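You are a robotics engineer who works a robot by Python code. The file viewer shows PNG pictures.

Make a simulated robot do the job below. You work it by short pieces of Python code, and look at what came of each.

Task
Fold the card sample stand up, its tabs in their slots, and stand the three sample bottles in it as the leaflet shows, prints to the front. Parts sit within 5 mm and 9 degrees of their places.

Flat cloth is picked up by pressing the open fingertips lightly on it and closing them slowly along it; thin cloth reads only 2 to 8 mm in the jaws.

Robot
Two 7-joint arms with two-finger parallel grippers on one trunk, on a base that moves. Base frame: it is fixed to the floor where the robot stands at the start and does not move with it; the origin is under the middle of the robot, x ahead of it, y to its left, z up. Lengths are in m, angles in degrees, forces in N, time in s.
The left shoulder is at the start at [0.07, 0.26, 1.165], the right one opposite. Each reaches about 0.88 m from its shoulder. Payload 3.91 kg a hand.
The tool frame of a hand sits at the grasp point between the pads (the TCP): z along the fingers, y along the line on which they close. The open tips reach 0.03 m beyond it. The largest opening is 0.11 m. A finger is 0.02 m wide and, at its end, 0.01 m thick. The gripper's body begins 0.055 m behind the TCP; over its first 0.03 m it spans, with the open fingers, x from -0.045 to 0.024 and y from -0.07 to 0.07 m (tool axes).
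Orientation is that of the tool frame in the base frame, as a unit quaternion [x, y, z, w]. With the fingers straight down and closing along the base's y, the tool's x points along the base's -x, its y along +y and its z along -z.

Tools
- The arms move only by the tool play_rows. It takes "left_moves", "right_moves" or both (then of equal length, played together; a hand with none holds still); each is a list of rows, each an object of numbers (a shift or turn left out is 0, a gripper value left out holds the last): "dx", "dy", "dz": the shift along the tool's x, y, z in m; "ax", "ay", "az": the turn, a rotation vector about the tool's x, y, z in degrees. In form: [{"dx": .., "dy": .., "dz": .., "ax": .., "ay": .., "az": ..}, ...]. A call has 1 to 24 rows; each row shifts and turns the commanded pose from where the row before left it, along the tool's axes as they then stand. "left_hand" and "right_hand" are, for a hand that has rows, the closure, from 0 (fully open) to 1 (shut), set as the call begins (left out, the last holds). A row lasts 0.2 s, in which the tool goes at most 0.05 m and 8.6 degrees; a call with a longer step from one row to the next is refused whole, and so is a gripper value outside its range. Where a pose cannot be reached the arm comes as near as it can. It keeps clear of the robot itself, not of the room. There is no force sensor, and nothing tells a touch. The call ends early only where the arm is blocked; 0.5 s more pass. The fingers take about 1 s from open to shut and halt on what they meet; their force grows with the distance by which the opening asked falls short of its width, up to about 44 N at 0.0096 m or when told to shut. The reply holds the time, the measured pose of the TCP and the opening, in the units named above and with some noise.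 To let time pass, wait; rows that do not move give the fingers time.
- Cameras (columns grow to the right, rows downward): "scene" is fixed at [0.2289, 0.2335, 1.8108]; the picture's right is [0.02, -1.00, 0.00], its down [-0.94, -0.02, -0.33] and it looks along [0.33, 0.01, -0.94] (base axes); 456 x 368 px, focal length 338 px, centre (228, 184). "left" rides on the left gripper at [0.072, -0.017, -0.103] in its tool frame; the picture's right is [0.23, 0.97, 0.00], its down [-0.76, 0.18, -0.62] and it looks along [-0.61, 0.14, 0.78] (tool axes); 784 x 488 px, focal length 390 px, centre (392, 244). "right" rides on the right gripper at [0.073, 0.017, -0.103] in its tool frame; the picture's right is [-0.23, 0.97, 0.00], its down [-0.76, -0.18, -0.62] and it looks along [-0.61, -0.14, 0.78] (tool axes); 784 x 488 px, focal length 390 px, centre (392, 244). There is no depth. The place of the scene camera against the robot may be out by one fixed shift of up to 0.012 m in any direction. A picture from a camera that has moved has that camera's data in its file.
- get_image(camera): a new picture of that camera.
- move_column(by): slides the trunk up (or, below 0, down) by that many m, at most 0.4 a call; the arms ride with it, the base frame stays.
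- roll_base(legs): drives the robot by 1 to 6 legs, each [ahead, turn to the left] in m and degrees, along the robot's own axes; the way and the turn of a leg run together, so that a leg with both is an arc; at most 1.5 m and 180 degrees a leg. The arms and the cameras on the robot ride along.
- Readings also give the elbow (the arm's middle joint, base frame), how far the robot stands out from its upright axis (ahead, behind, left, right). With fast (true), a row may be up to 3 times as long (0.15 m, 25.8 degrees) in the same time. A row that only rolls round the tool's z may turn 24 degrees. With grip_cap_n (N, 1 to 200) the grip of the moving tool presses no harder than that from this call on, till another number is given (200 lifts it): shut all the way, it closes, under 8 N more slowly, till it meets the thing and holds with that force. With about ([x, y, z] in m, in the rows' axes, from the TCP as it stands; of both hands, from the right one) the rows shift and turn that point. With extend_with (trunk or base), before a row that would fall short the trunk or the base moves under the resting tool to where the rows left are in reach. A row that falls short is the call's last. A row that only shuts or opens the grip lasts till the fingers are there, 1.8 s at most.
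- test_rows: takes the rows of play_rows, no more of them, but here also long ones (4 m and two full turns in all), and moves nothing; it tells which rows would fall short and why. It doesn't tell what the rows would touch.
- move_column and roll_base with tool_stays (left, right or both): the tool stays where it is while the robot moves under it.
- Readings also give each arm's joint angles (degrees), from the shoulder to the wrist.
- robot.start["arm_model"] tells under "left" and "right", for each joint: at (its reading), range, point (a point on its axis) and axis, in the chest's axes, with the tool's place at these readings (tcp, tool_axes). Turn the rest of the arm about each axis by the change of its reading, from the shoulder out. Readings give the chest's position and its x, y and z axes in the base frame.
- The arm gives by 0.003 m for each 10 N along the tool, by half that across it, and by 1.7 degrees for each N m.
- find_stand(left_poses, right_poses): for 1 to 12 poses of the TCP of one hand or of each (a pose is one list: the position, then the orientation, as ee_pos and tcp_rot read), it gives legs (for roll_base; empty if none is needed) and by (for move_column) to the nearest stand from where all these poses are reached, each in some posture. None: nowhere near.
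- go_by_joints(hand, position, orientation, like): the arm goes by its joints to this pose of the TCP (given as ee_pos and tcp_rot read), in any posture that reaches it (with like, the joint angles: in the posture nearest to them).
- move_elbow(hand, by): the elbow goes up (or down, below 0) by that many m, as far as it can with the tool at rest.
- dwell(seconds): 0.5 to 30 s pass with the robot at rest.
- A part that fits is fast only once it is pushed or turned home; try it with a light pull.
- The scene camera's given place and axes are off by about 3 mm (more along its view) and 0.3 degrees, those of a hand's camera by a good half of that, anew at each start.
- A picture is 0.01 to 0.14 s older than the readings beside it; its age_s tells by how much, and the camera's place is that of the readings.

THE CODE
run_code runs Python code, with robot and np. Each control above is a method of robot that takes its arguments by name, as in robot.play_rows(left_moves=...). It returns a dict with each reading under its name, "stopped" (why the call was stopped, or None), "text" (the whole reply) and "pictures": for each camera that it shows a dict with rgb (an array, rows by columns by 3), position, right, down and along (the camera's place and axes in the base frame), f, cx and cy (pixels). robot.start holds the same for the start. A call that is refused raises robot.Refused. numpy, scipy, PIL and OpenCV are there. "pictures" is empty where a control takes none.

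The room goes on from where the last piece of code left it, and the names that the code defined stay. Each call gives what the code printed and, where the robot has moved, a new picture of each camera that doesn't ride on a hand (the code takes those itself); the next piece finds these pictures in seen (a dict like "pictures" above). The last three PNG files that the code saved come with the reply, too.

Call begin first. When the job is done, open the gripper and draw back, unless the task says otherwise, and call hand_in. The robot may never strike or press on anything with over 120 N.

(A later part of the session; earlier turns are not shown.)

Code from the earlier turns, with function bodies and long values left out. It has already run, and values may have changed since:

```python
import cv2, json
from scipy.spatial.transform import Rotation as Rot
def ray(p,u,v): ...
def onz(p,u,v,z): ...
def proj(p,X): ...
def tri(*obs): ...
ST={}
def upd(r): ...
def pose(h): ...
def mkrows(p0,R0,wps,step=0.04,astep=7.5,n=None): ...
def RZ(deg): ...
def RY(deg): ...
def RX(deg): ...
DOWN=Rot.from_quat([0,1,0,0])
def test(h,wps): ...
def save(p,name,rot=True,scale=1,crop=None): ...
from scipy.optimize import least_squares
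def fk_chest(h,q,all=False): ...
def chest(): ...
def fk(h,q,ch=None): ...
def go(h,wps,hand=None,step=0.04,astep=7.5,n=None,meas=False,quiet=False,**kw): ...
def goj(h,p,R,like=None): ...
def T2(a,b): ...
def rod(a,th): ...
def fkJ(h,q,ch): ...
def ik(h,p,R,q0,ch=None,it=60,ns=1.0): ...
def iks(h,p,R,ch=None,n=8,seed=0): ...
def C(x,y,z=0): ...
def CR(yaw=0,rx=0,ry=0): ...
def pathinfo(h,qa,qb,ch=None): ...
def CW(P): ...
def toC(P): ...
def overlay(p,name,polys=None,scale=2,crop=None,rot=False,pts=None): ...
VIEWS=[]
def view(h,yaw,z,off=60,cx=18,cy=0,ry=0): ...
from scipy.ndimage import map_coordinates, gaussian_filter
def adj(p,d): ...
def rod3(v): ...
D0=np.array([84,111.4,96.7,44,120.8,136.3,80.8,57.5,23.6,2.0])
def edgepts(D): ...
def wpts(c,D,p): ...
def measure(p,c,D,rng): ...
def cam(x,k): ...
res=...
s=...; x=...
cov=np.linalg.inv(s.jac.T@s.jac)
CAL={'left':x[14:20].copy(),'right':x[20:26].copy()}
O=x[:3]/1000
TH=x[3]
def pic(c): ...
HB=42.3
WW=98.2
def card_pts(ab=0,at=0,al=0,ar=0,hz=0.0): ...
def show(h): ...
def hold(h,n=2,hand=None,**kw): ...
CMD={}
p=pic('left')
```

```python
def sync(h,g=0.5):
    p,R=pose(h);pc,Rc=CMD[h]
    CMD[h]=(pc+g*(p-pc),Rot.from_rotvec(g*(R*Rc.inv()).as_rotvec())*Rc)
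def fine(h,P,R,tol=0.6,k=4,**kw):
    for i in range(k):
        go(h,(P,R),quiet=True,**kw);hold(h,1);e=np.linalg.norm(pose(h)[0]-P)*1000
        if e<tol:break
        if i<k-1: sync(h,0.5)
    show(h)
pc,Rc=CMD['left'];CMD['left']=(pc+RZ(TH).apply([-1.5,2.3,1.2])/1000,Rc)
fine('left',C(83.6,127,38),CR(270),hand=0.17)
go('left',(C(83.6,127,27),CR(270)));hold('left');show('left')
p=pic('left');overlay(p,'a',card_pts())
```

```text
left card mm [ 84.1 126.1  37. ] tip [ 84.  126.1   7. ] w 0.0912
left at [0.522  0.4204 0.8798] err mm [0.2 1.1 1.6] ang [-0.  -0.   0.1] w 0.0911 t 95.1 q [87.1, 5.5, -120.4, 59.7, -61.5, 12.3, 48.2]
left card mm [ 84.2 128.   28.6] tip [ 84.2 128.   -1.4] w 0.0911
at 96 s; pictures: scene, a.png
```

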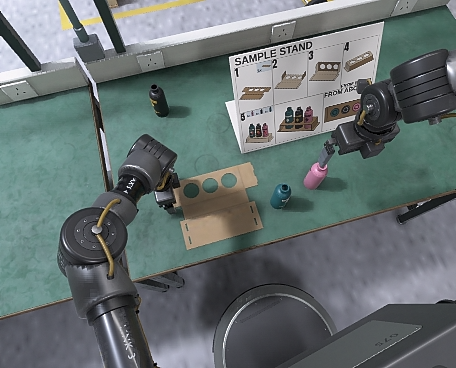

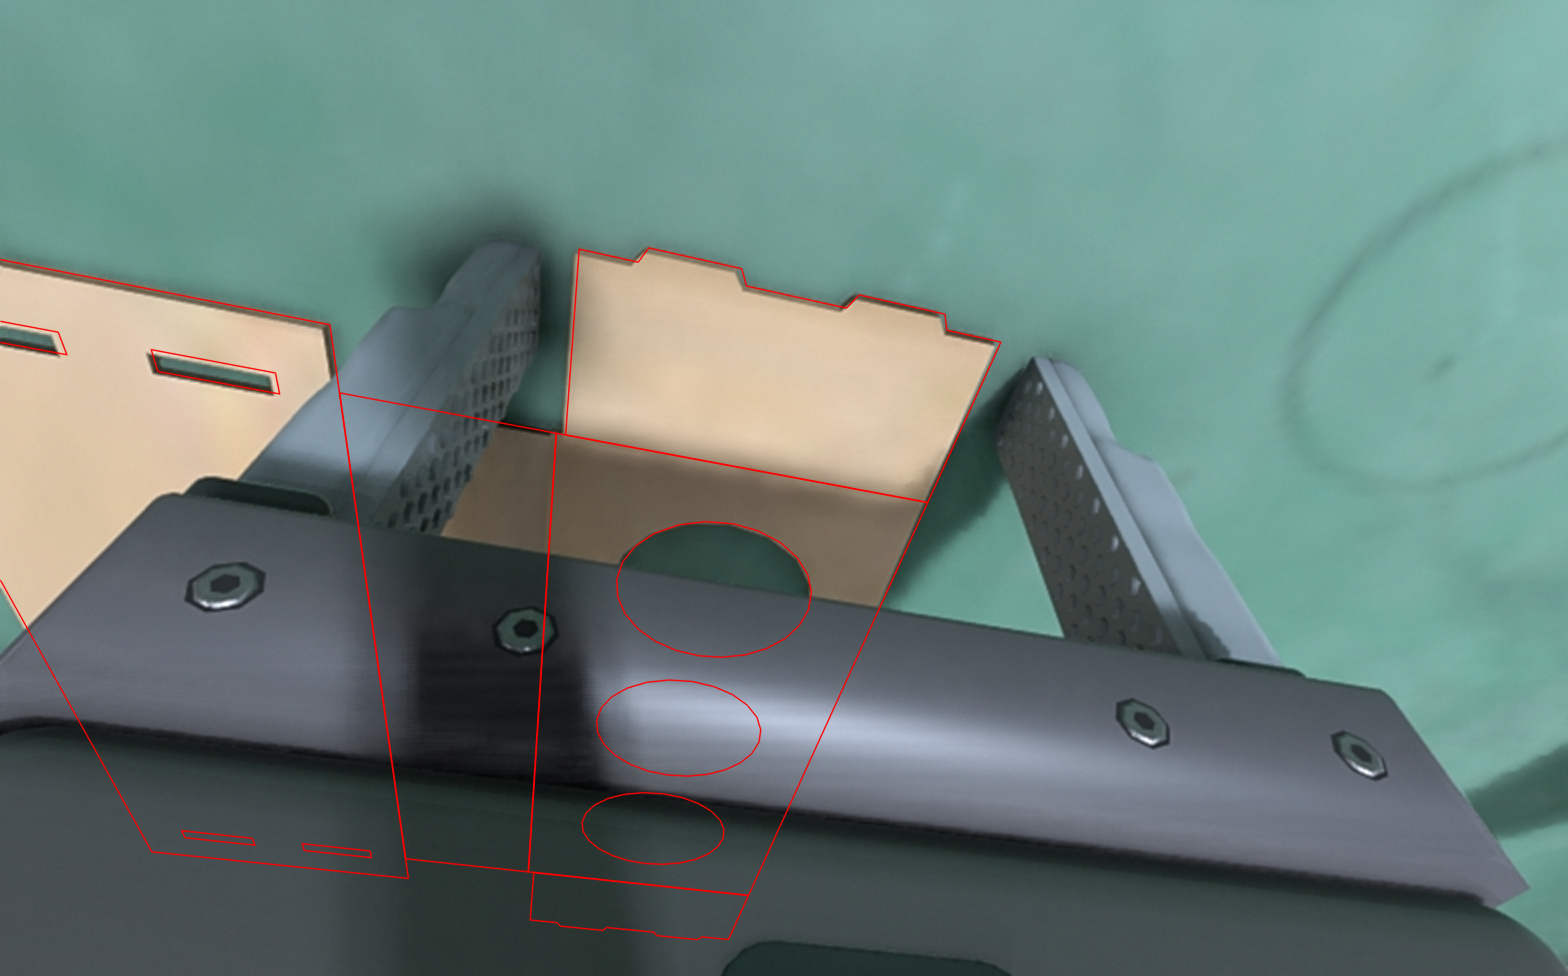

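```python
go('right',[(C(20,-200,260),CR(130)),(C(20,-130,210),RZ(TH+75)*RY(-25)*DOWN)])
go('left',(C(83.6,127,25.8),CR(270)));hold('left');show('left')
hold('left',6,hand=0.45,grip_cap_n=12);show('left');hold('left',3);show('left')
p=pic('left');overlay(p,'a',card_pts(),crop=(100,50,650,350))
p=pic('right');overlay(p,'b',card_pts(),rot=True)
```

```text
right at [0.5346 0.1532 1.0587] err mm [-2.1 -1.7 -2.5] ang [-0.2 -0.   0.1] w 0.1102 t 99.2 q [104.6, 30.6, -109.1, 116.2, -51.0, -2.3, 110.3]
left at [0.5221 0.4202 0.8798] err mm [0.3 0.9 2.8] ang [-0.  -0.  -0.3] w 0.0912 t 99.6 q [86.7, 5.3, -120.7, 59.1, -61.2, 12.5, 47.5]
left card mm [ 84.2 127.8  28.6] tip [ 84.2 127.8  -1.4] w 0.0912
left card mm [ 84.1 127.9  28.6] tip [ 84.1 127.9  -1.4] w 0.0768
left card mm [ 84.1 127.9  28.6] tip [ 84.1 127.9  -1.4] w 0.0768
at 103 s; pictures: scene, a.png, b.png
```

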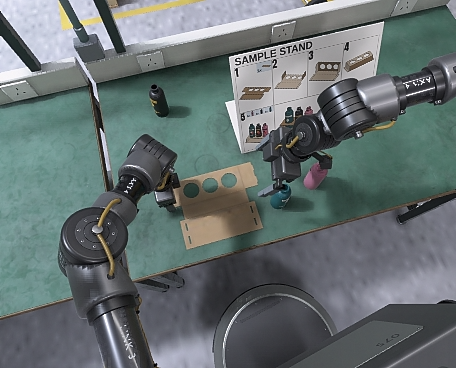

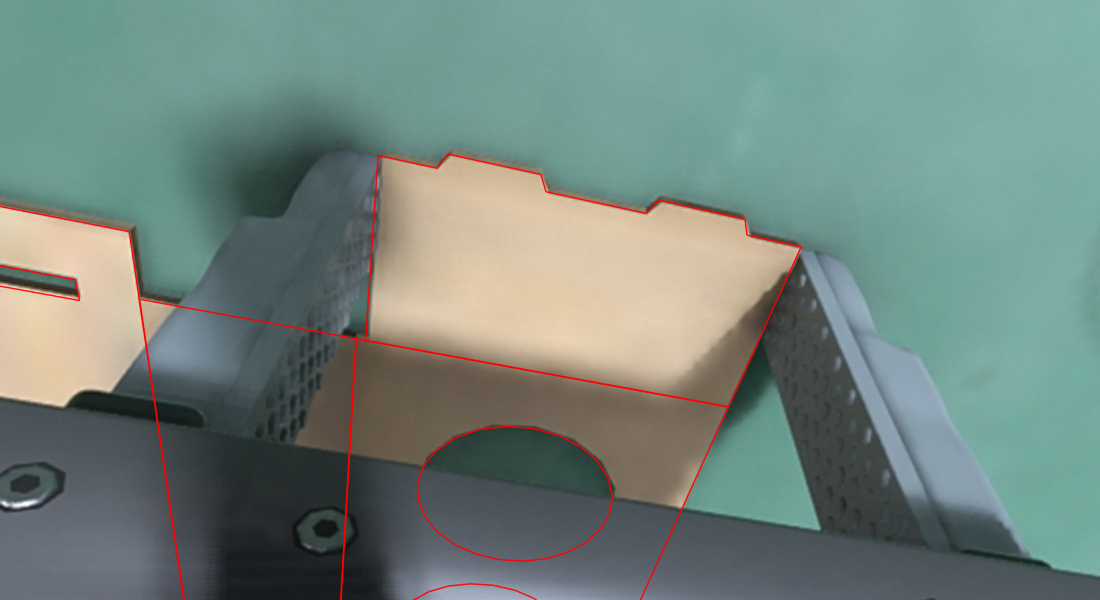

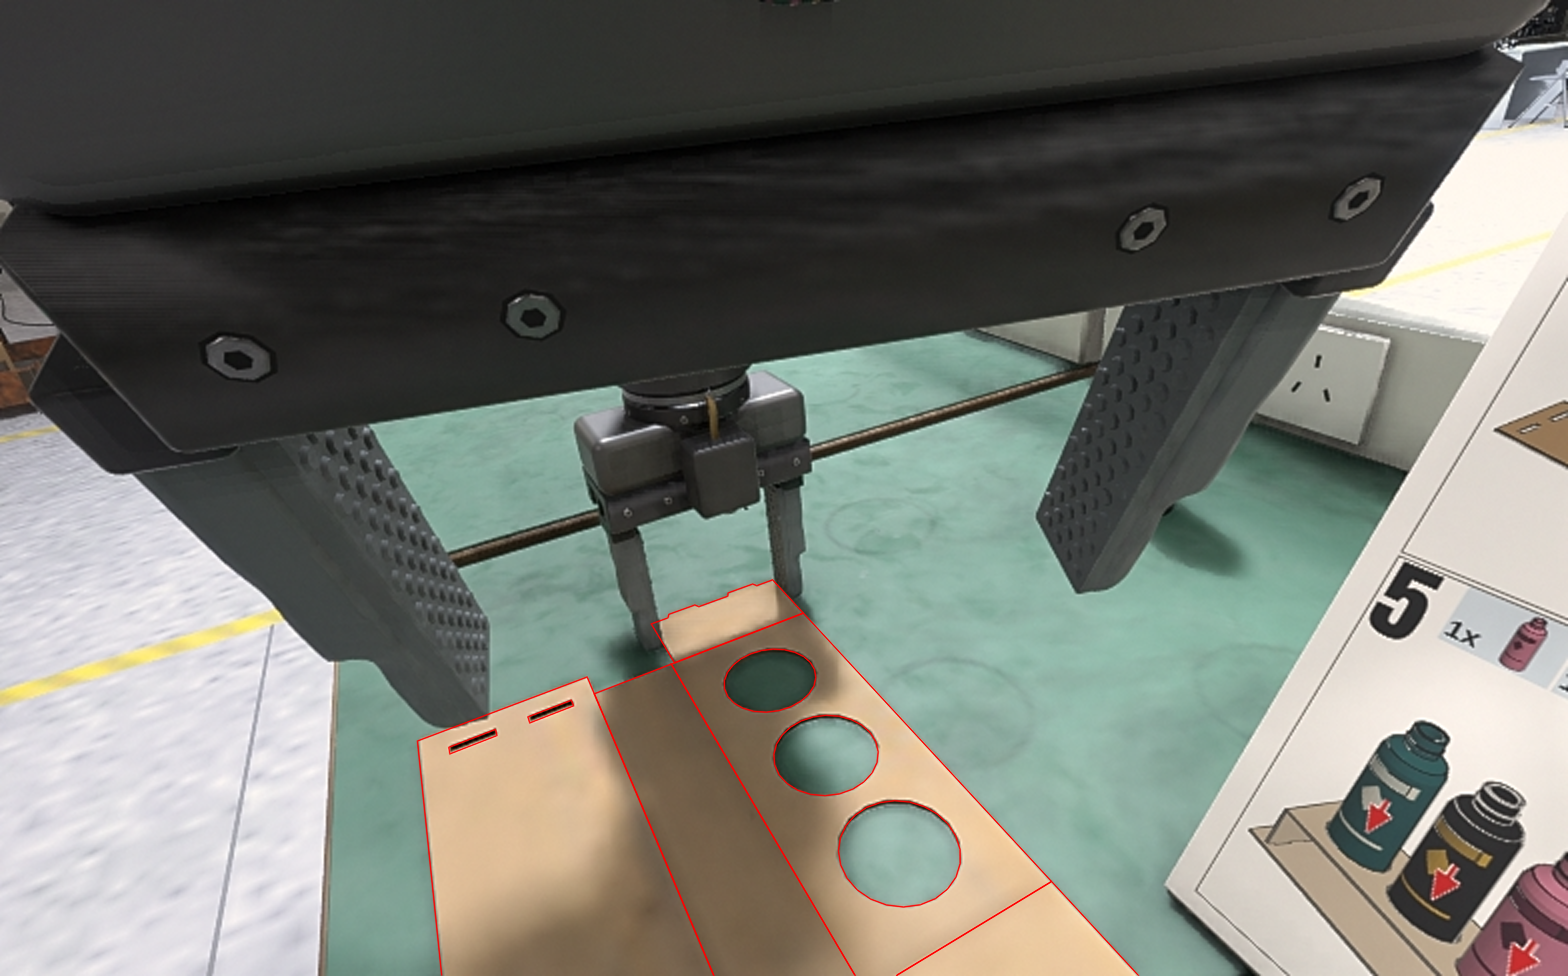

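```python
def about(P0,R0,pivot,axis,deg):
    Q=Rot.from_rotvec(np.array(axis)*np.radians(deg));return (pivot+Q.apply(P0-pivot),Q*R0)
AX=RZ(TH).apply([1,0,0]);AY=RZ(TH).apply([0,1,0])
P0=C(83.6,127,27.6);R0=CR(270);PV=C(83.6,WW,-1)
print(test('left',[about(P0,R0,PV,AX,a) for a in (10,20,30,40,50,60)]))
go('left',[about(P0,R0,PV,AX,a) for a in (2.5,5,7.5,10,12.5,15,17.5,20)]);hold('left');show('left')
p=pic('left');overlay(p,'a',card_pts(al=20),crop=(100,50,650,350))
p=pic('right');overlay(p,'b',card_pts(al=20),scale=3,crop=(220,0,620,320),rot=True)
```

```text
left hand would fall short: row 4, 5, 6 (row 4: joint 2, 3 at its end (1 is at the shoulder); short by 0.006 m and 7.0 degrees; another posture of the arm reaches the last pose; with extend_with the robot looks for a place from which the rows are in reach)
left at [0.5255 0.41   0.8876] err mm [0.3 1.7 0.7] ang [ 0.  -0.1  0.1] w 0.0768 t 105.4 q [86.2, -9.5, -129.2, 48.1, -73.4, 9.3, 50.9]
left card mm [ 84.4 117.   36.2] tip [ 84.4 127.3   8. ] w 0.0767
at 106 s; pictures: scene, a.png, b.png
```

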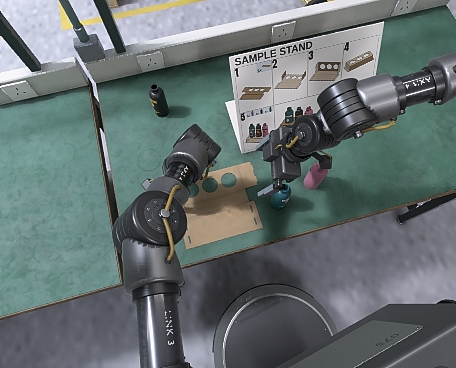

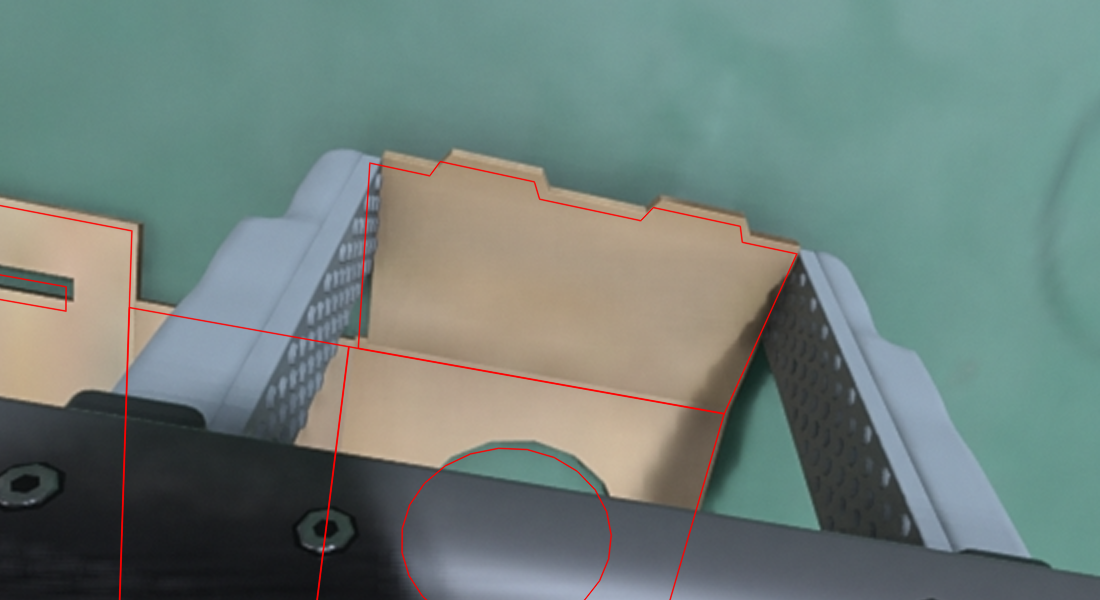

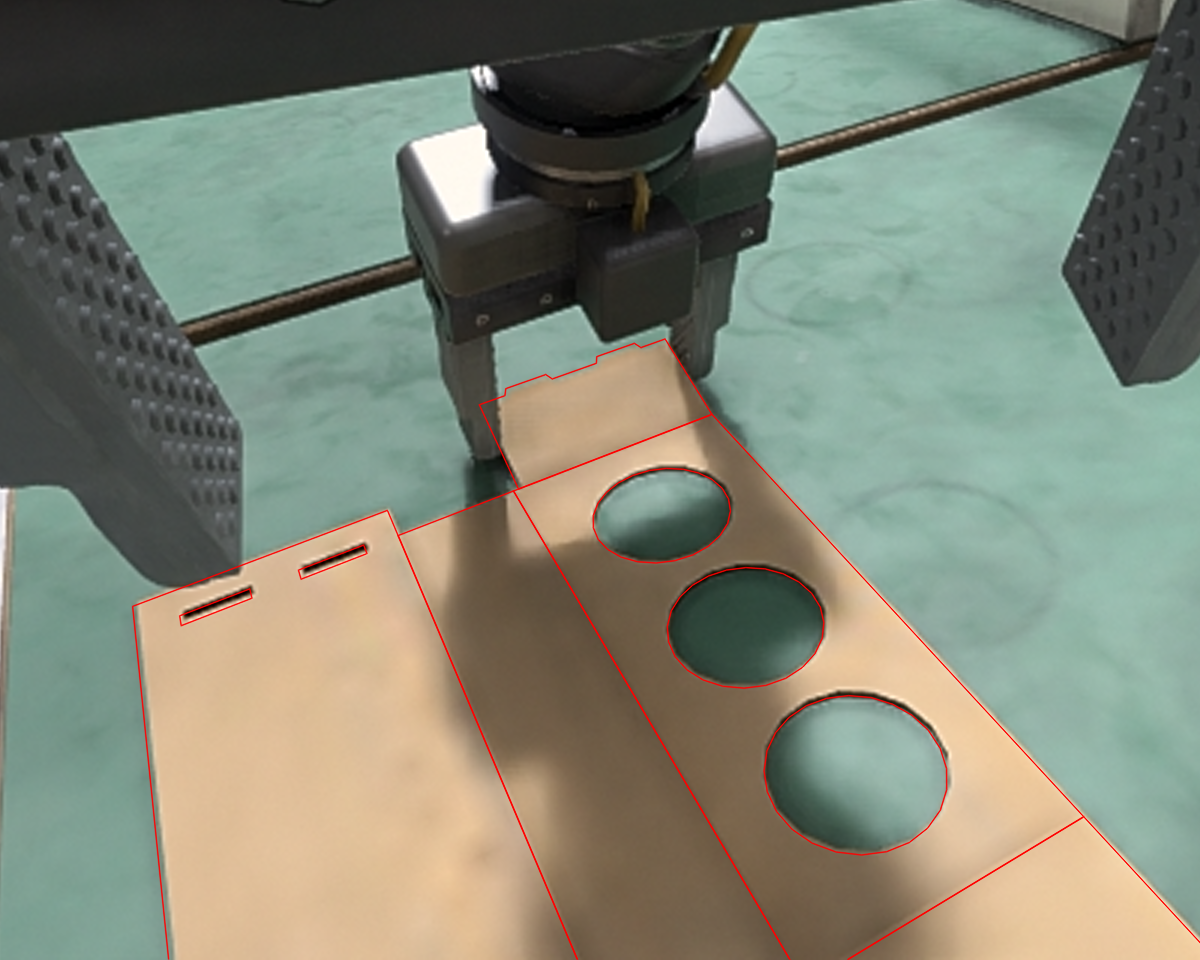

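```python
print(test('left',[about(P0,R0,PV,AX,a) for a in (24,28,30,32,34)]))
go('left',[about(P0,R0,PV,AX,a) for a in (22.5,25,27.5,30,32)]);hold('left');show('left')
p=pic('left');overlay(p,'a',card_pts(al=32),crop=(100,50,650,350))
hold('left',5,hand=0.15);show('left')
upd(robot.dwell(seconds=1))
p=pic('left');overlay(p,'b',card_pts(al=32),crop=(100,50,650,350))
p=pic('right');overlay(p,'c',card_pts(al=32),scale=3,crop=(220,0,620,320),rot=True)
```

```text
every row is in reach
left at [0.5281 0.4    0.8902] err mm [ 0.6 -0.6  0.5] ang [ 0.2 -0.4  0. ] w 0.0767 t 107.3 q [80.6, -22.3, -141.9, 29.6, -80.3, 14.2, 46.3]
left card mm [ 84.  106.9  39. ] tip [ 84.2 122.8  13.6] w 0.0767
left card mm [ 85.9 106.5  37.8] tip [ 86.1 122.5  12.4] w 0.0934
at 110 s; pictures: scene, a.png, b.png, c.png
```

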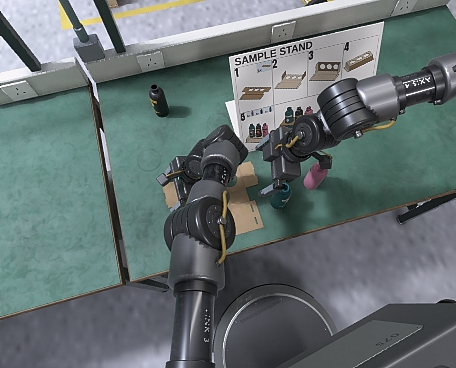

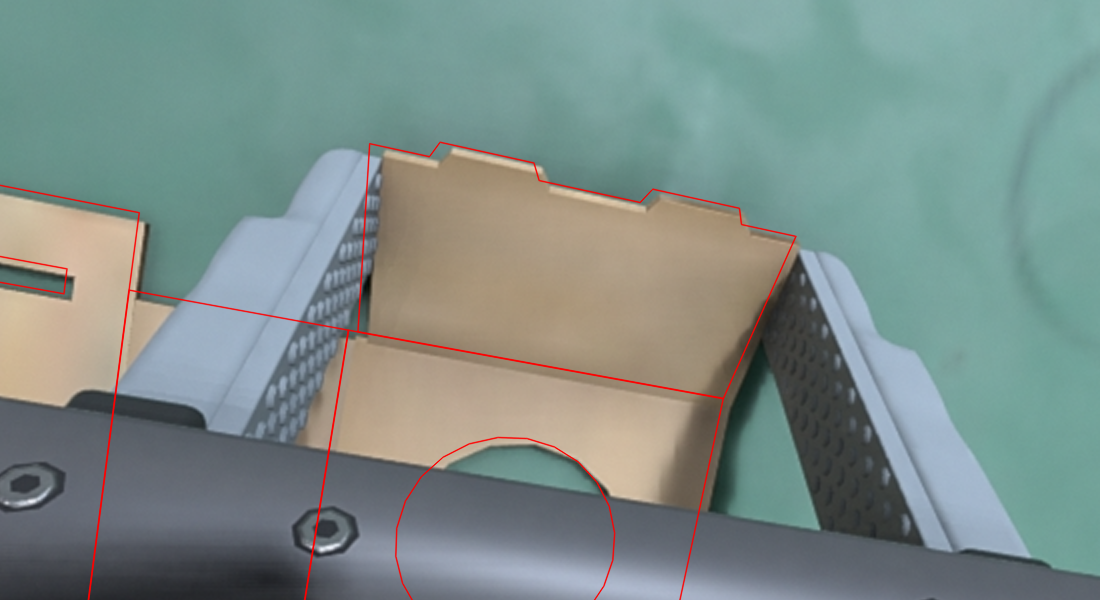

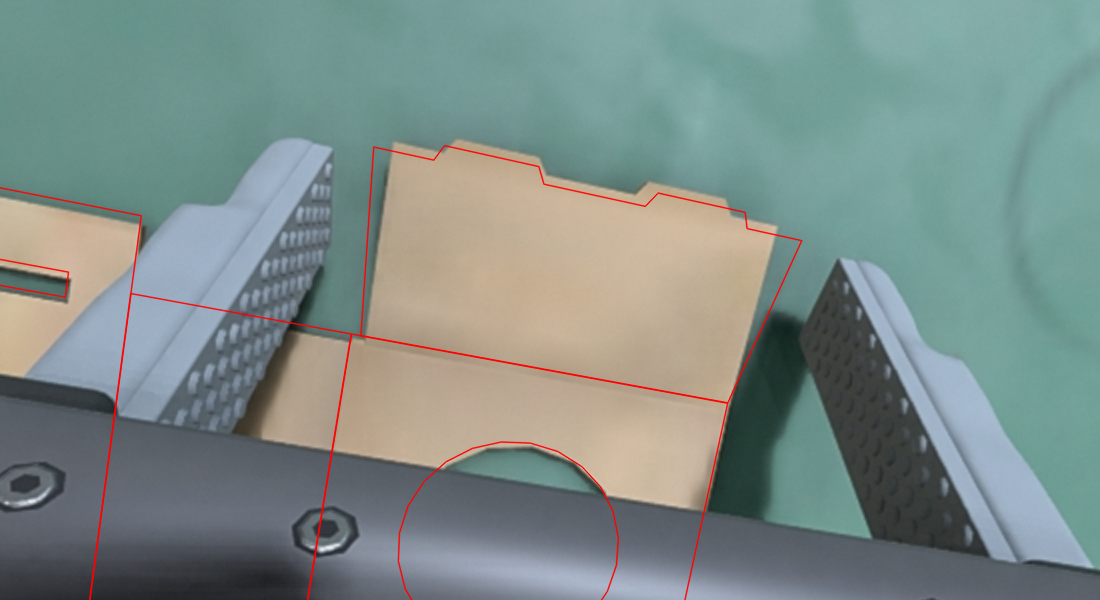

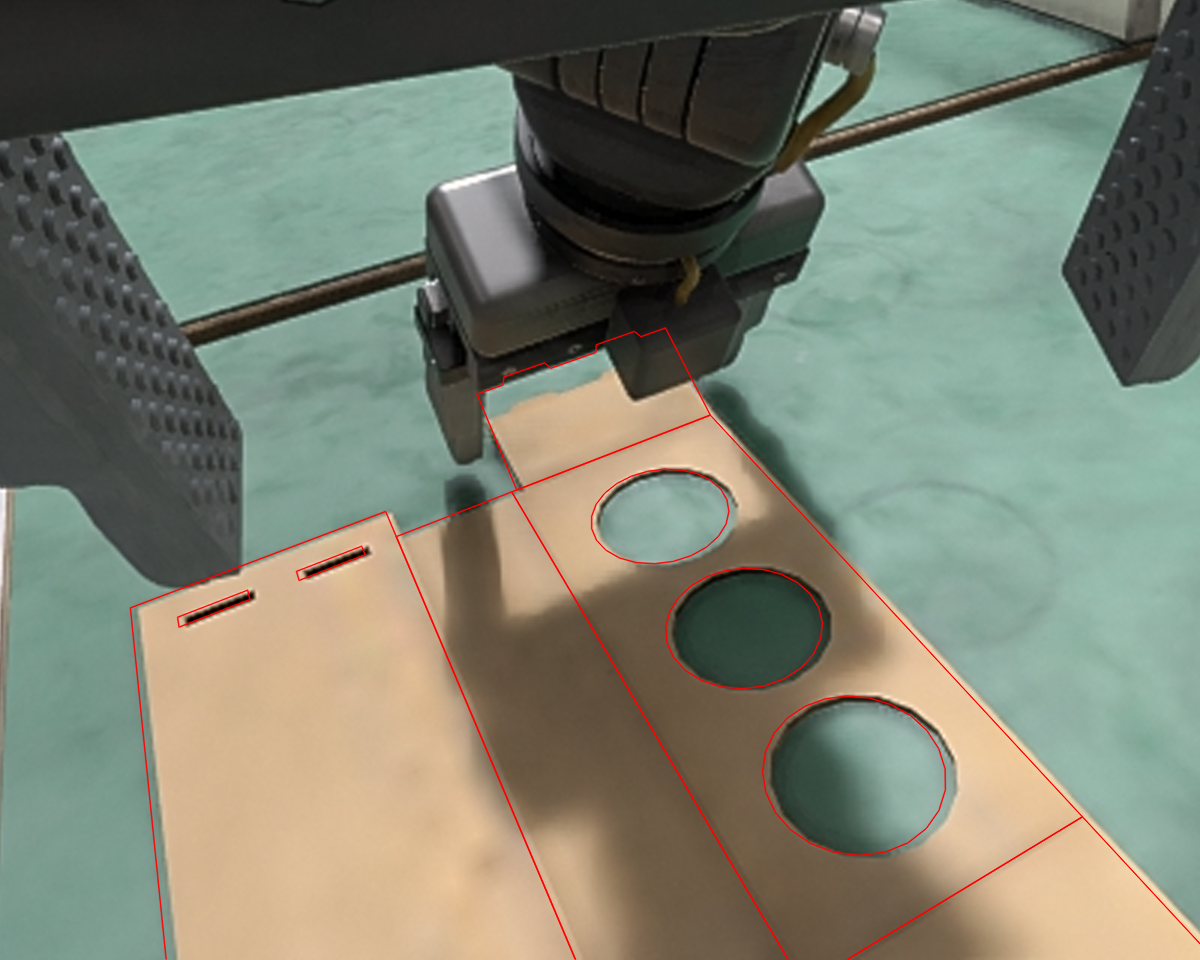

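```python
def _samples():
    S=[]
    def seg(pan,a,b,n,k):
        for s in np.linspace(0,1,k+2)[1:-1]: S.append((pan,*(np.array(a)*(1-s)+np.array(b)*s),*n))
    bd,bw,w,fn,tf,fo=85.6,113.4,WW,44.2,123,138.7
    seg(0,(-bd,-bw),(-bd,bw),(-1,0),24);seg(2,(tf,-w),(tf,w),(1,0),24)
    for s,pn in ((1,3),(-1,4)):
        seg(0,(-bd,s*bw),(0,s*bw),(0,s),10);seg(0,(0,s*(w+3)),(0,s*bw),(1,0),2);seg(1,(3,s*w),(39,s*w),(0,s),6)
        seg(pn,(fn,s*(w+3)),(fn,s*fo),(-1,0),7);seg(pn,(tf,s*(w+3)),(tf,s*fo),(1,0),7)
        seg(pn,(75,s*fo),(91,s*fo),(0,s),3);seg(pn,(45,s*fo),(54,s*fo),(0,s),2);seg(pn,(113,s*fo),(122,s*fo),(0,s),2)
        seg(pn,(57,s*141.7),(71,s*141.7),(0,s),3);seg(pn,(95,s*141.7),(110,s*141.7),(0,s),3)
        seg(2,(46,s*w),(121,s*w),(0,s),8)
    seg(1,(HB,-w),(HB,w),(1,0),16)
    for y in (58.5,0,-58.5):
        for a in np.linspace(0,2*np.pi,16,endpoint=False): S.append((2,82.3+23.7*np.cos(a),y+23.7*np.sin(a),-np.cos(a),-np.sin(a)))
    return np.array(S)
SM=_samples()
CS=dict(x=O[0]*1000,y=O[1]*1000,z=O[2]*1000,th=TH,rx=0,ry=0,ab=0,at=0,al=10,ar=0,hz=-1.0)
def panelT(c):
    def rot(ax,deg,piv):
        T=np.eye(4);T[:3,:3]=rod3(np.array(ax)*np.radians(deg));T[:3,3]=np.array(piv)-T[:3,:3]@np.array(piv);return T
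    B=np.eye(4);B[:3,:3]=rod3([0,0,np.radians(c['th'])])@rod3([np.radians(c['rx']),np.radians(c['ry']),0]);B[:3,3]=[c['x'],c['y'],c['z']]
    hz=c['hz']
    Tb=B@rot([0,-1.,0],c['ab'],[0,0,hz]);Tt=Tb@rot([0,-1.,0],c['at'],[HB,0,hz])
    return np.array([B,Tb,Tt,Tt@rot([1.,0,0],c['al'],[0,WW,hz]),Tt@rot([-1.,0,0],c['ar'],[0,-WW,hz])])
def PW(c,pan,P):
    T=panelT(c)[pan];return (np.array(P,float)@T[:3,:3].T+T[:3,3])/1000
def sm_uv(c,p):
    T=panelT(c)[SM[:,0].astype(int)];R=T[:,:3,:3]
    P=np.c_[SM[:,1:3],0*SM[:,0]];N=np.c_[SM[:,3:5],0*SM[:,0]]
    W=(np.einsum('nij,nj->ni',R,P)+T[:,:3,3])/1000;Nw=np.einsum('nij,nj->ni',R,N);Z=R[:,:,2]
    uv=proj(p,W);tv=proj(p,W+np.cross(Z,Nw)*0.001)-uv;n=np.c_[tv[:,1],-tv[:,0]];n/=np.linalg.norm(n,axis=1)[:,None]+1e-9
    n*=np.sign(((proj(p,W+Nw*0.001)-uv)*n).sum(1))[:,None]
    uv2=proj(p,W-Z*0.002);use=((uv2-uv)*n).sum(1)>0;uv[use]=uv2[use]
    return uv,n
def measure2(p,c,rng):
    im=p['rgb'].astype(float);ch=gaussian_filter((im[...,0]-im[...,1])/(im[...,0]+im[...,1]+20),0.6)
    uv,n=sm_uv(c,p);out=[];s=np.arange(-rng,rng+.01,.25)
    for i in range(len(uv)):
        if not(rng+2<uv[i,0]<im.shape[1]-rng-2 and rng+2<uv[i,1]<im.shape[0]-rng-2): continue
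        xy=uv[i]+s[:,None]*n[i]-0.5;v=map_coordinates(ch,[xy[:,1],xy[:,0]],order=1)
        if v[0]<0.03 or v[-1]>-0.08: continue
        mid=(v[:4].mean()+v[-4:].mean())/2;k=np.where((v[:-1]>mid)&(v[1:]<=mid))[0]
        if len(k)!=1: continue
        k=k[0];ss=s[k]+.25*(v[k]-mid)/(v[k]-v[k+1]);out.append((i,*(uv[i]+ss*n[i]),*n[i]))
    return np.array(out).reshape(-1,5)
def fit(ps,c,keys,rngs=(14,8,4,3)):
    c=dict(c)
    for rng in rngs:
        M=[measure2(p,c,rng) for p in ps];x0=np.array([c[k] for k in keys],float)
        def res(x):
            d=dict(c);d.update(zip(keys,x));r=[(x-x0)/20]
            for p,m in zip(ps,M):
                if len(m): r.append(((sm_uv(d,p)[0][m[:,0].astype(int)]-m[:,1:3])*m[:,3:5]).sum(1))
            return np.concatenate(r)
        s=least_squares(lambda z:res(z+x0),x0*0,loss='soft_l1',x_scale=1.0,diff_step=None,max_nfev=40);c.update(zip(keys,(s.x+x0).tolist()))
    print('fit',{k:round(c[k],1) for k in keys},'rms',round(np.sqrt(np.mean(s.fun**2)),2),'n per panel',np.bincount(np.concatenate([SM[m[:,0].astype(int),0] for m in M]).astype(int),minlength=5))
    return c
def setframe(c):
    global O,TH,AX,AY
    O=np.array([c['x'],c['y'],c['z']])/1000;TH=c['th'];AX=RZ(TH).apply([1,0,0]);AY=RZ(TH).apply([0,1,0])
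def polys(c):
    f=card_pts();out={}
    for k,P in f.items():
        pan={'ba':0,'sl':0,'to':2,'ho':2}.get(k[:2],0)
        if k=='back':pan=1
        if k=='flap1':pan=3
        if k=='flap-1':pan=4
        out[k]=toC(PW(c,pan,P))
    return out
pl=pic('left');pr=pic('right')
CS=fit([pl,pr],CS,['x','y','th','al']);setframe(CS)
overlay(pl,'a',polys(CS),crop=(100,50,650,350))
```

```text
fit {'x': 481.3, 'y': 272.2, 'th': 17.4, 'al': 8.3} rms 0.51 n per panel [29  8 66 42  7]
at 110 s; pictures: a.png
```

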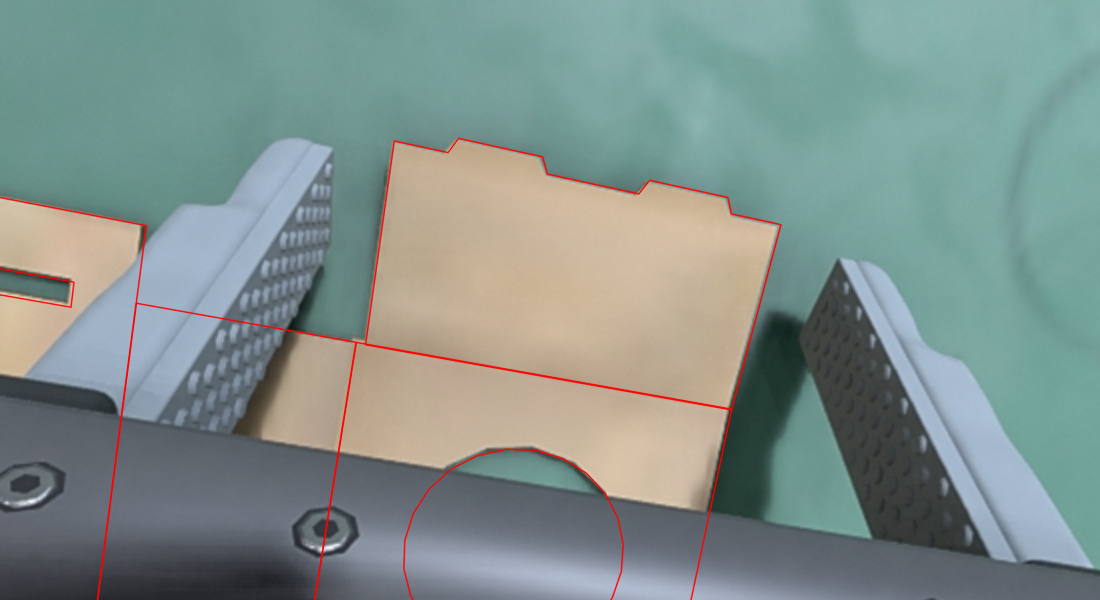

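```python
def flap_pose(s,lean,Ytip,Ztip,X=83.6):
    # s=+1 left flap (camera outside). lean>0: hand leans inward. tip centre given (Y mirrored by s)
    R=Rot.from_rotvec(AX*np.radians(s*lean))*CR(270 if s>0 else 90)
    return C(X,s*Ytip,Ztip)-R.apply([0,0,0.03]),R
al=np.radians(38)
Yt=131-10*np.cos(al);Zt=-1.2+10*np.sin(al)
up=flap_pose(1,-38,Yt+4,Zt+14)
wp=[flap_pose(1,30,125,25),flap_pose(1,0,127,25),up]
print(test('left',wp))
go('left',wp);sync('left',0.3)
P0,R0=flap_pose(1,-38,Yt,Zt)
fine('left',P0+[0,0,0.003],R0)
go('left',(P0,R0));hold('left');show('left')
pl=pic('left');overlay(pl,'a',polys(CS),crop=(100,50,650,350))
pr=pic('right');overlay(pr,'b',polys(CS),scale=3,crop=(220,0,620,320),rot=True)
```

```text
every row is in reach
left at [0.5176 0.4367 0.8946] err mm [-0.1  0.6  0.8] ang [ 0.3  0.1 -0.3] w 0.0934 t 113.2 q [78.4, 21.5, -107.1, 54.8, -47.3, 36.4, 32.1]
left card mm [ 84.2 140.8  32.5] tip [ 84.1 122.2   8.9] w 0.0934
left at [0.5205 0.4312 0.8809] err mm [ 1.6 -1.1  1.1] ang [-0.4  0.2 -0.3] w 0.0934 t 117.9 q [76.9, 19.9, -107.5, 52.0, -46.5, 37.5, 31.4]
left card mm [ 84.7 140.2  29.7] tip [ 84.4 121.7   6.1] w 0.0934
at 118 s; pictures: scene, a.png, b.png
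```

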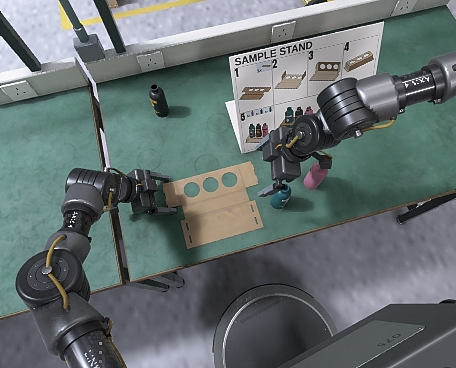

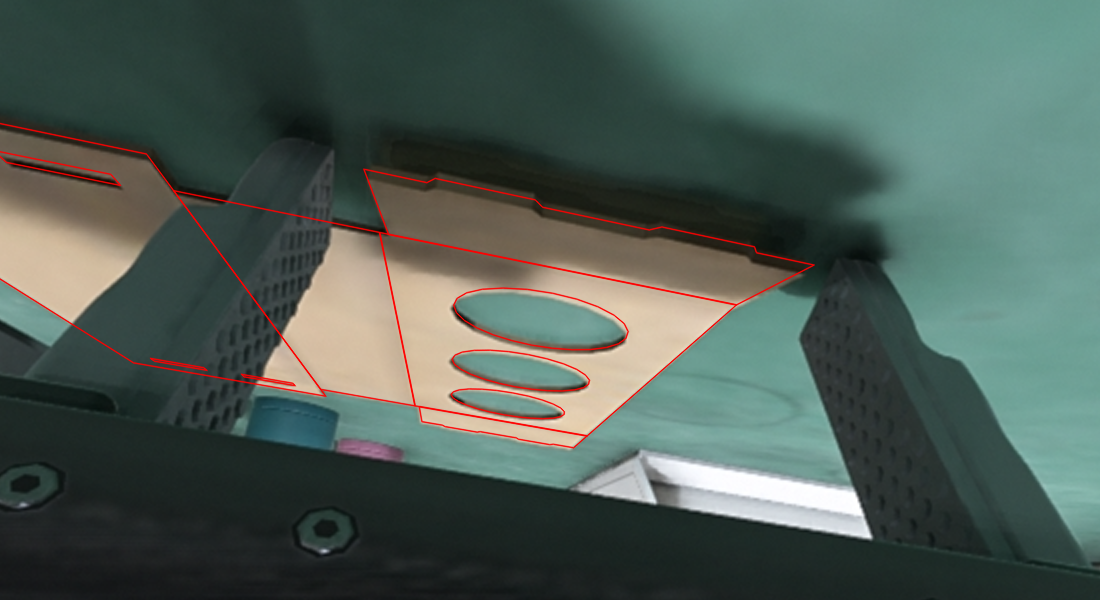

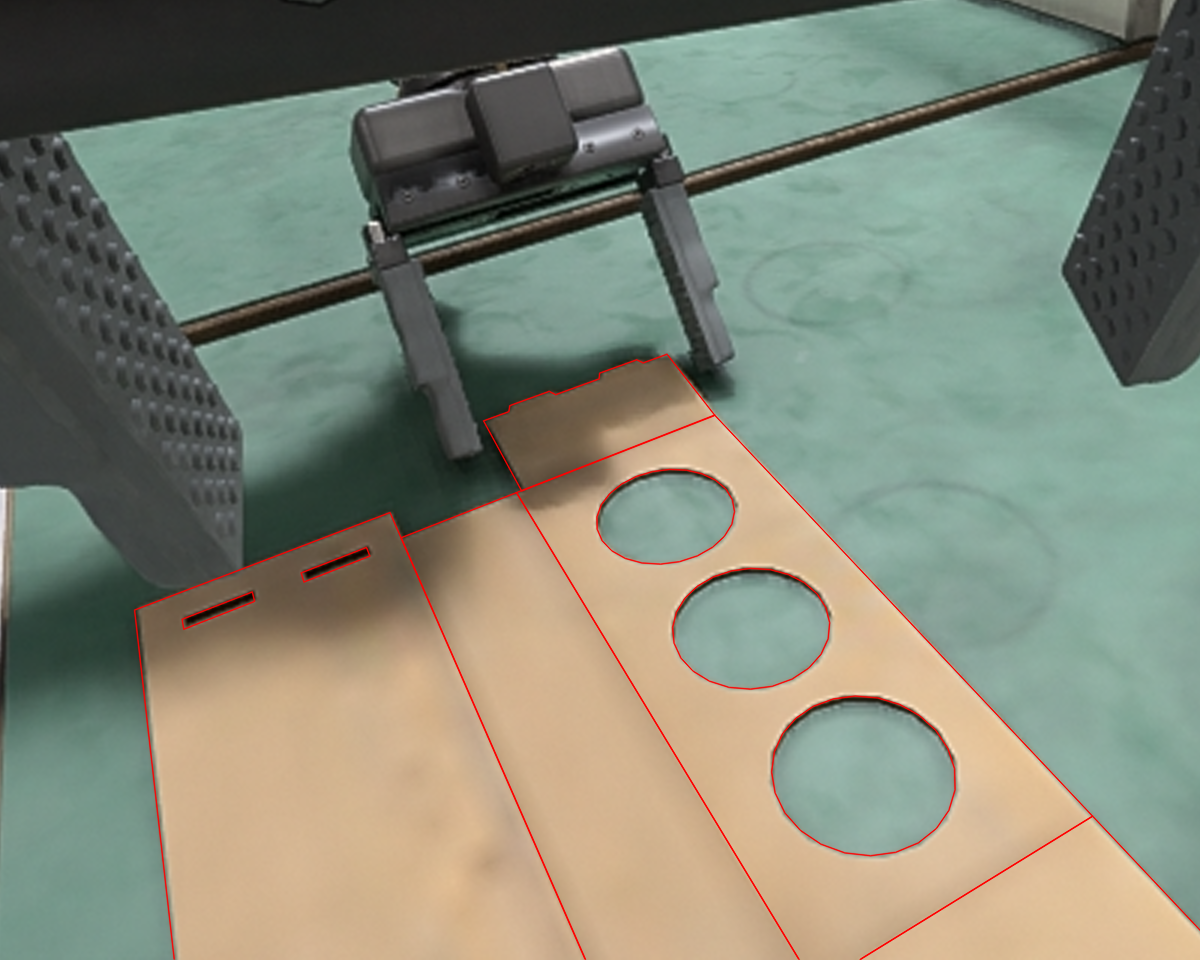

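```python
P1=P0+[0,0,-0.0013]
go('left',(P1,R0));hold('left',6,hand=0.45,grip_cap_n=14);show('left')
P1=P0+[0,0,-0.0005]
PV=C(83.6,WW,-1)
go('left',[about(P1,R0,PV,AX,a) for a in np.arange(3,31,3)]);hold('left');show('left')
pl=pic('left');pr=pic('right');c=fit([pl,pr],dict(CS,al=38),['x','y','th','al']);overlay(pl,'a',polys(c),crop=(100,50,650,350))
if abs(c['al']-38)<6:
    go('left',[about(P1,R0,PV,AX,a) for a in np.arange(33,67,3)]);hold('left');show('left')
    pl=pic('left');pr=pic('right');c=fit([pl,pr],dict(CS,al=74),['x','y','th','al']);overlay(pl,'b',polys(c),crop=(100,50,650,350))
overlay(pr,'c',polys(c),scale=3,crop=(220,0,620,320),rot=True)
```

```text
left at [0.519  0.432  0.8797] err mm [ 0.1 -0.3  1.2] ang [-0.2  0.1 -0.4] w 0.0933 t 118.8 q [76.8, 19.9, -107.6, 51.7, -46.5, 37.8, 31.2]
left card mm [ 83.4 141.4  28.4] tip [ 83.2 123.    4.7] w 0.0764
left at [0.5256 0.412  0.8977] err mm [ 0.7 -0.8  0.6] ang [-0.1  0.1 -0. ] w 0.0764 t 124.0 q [85.4, 9.9, -113.2, 60.5, -61.1, 13.3, 44.1]
left card mm [ 83.8 120.7  46.5] tip [ 83.9 116.6  16.8] w 0.0764
fit {'x': 482.0, 'y': 270.7, 'th': 17.2, 'al': 35.1} rms 0.54 n per panel [39  7 80 35  6]
left at [0.5362 0.3812 0.9028] err mm [ 1.7 -1.1  1.1] ang [ 0.3 -0.1  0. ] w 0.0764 t 127.5 q [81.6, -21.8, -135.5, 29.5, -81.5, 12.2, 45.0]
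left card mm [84.9 87.8 51.6] tip [ 85.  102.   25.2] w 0.0764
fit {'x': 483.3, 'y': 267.9, 'th': 17.3, 'al': 68.3} rms 0.32 n per panel [32  7 76 26  6]
at 128 s; pictures: scene, a.png, b.png, c.png
```

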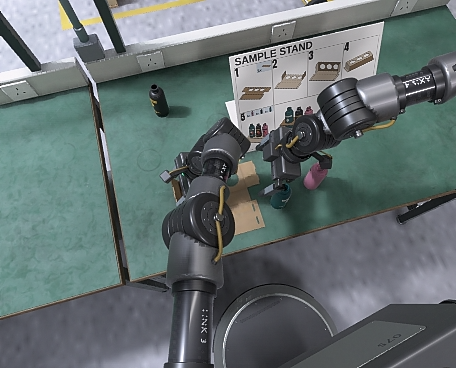

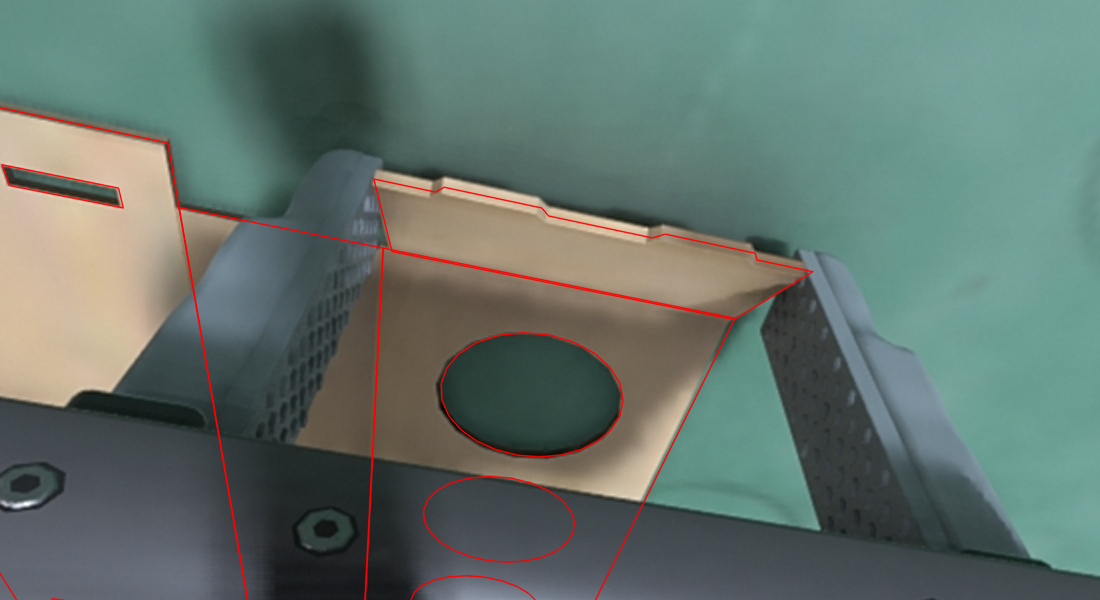

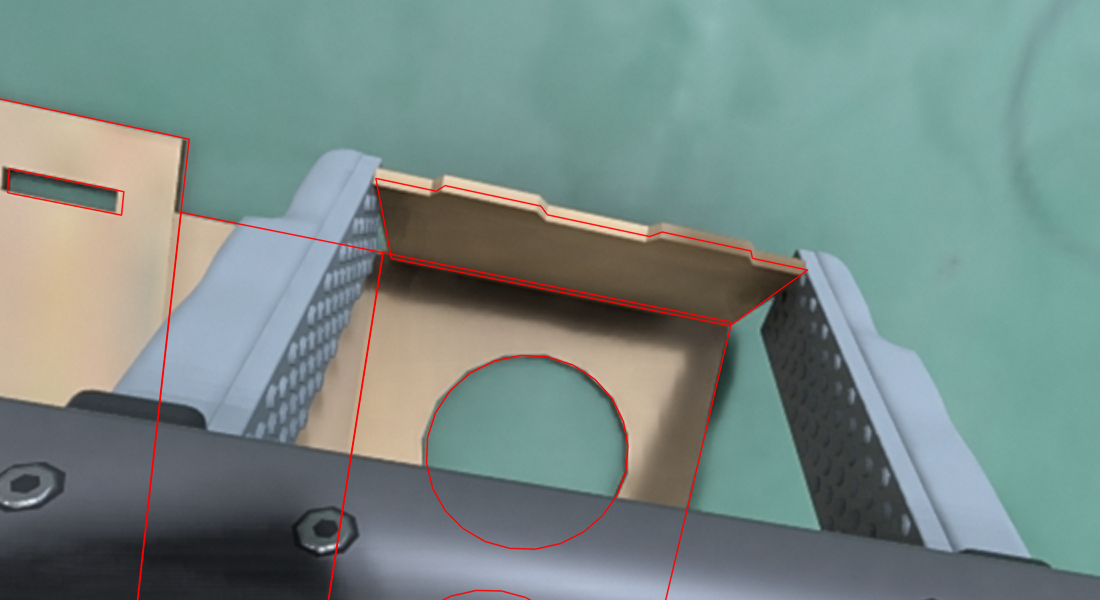

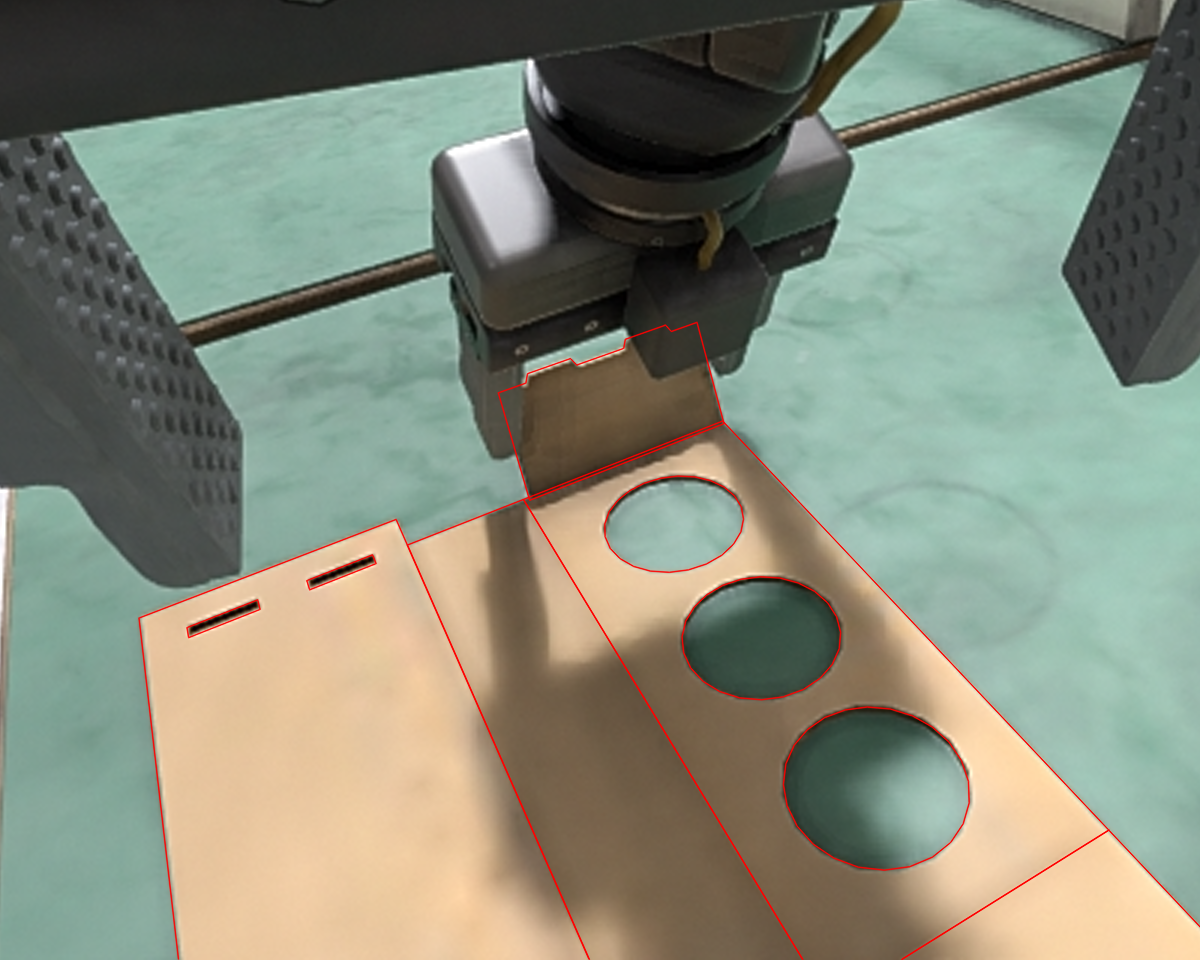

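```python
CS=c;setframe(CS)
hold('left',5,hand=0.15)
go('left',[flap_pose(1,0,112,25),flap_pose(1,-35,116,18)]);sync('left',0.4);upd(robot.dwell(seconds=1))
pl=pic('left');pr=pic('right');CS=fit([pl,pr],dict(CS,al=45),['x','y','th','al']);setframe(CS);overlay(pl,'a',polys(CS),crop=(100,50,650,350))
overlay(pr,'c',polys(CS),scale=3,crop=(220,0,620,320),rot=True)
```

```text
left at [0.5238 0.4213 0.8956] err mm [0.4 1.3 1.8] ang [-0.2  0.1 -0.2] w 0.0934 t 131.9 q [78.1, 19.6, -104.5, 55.3, -50.7, 31.8, 32.4]
fit {'x': 483.3, 'y': 265.0, 'th': 17.2, 'al': 41.0} rms 0.69 n per panel [ 48  12 112  35  32]
at 133 s; pictures: scene, a.png, c.png
```

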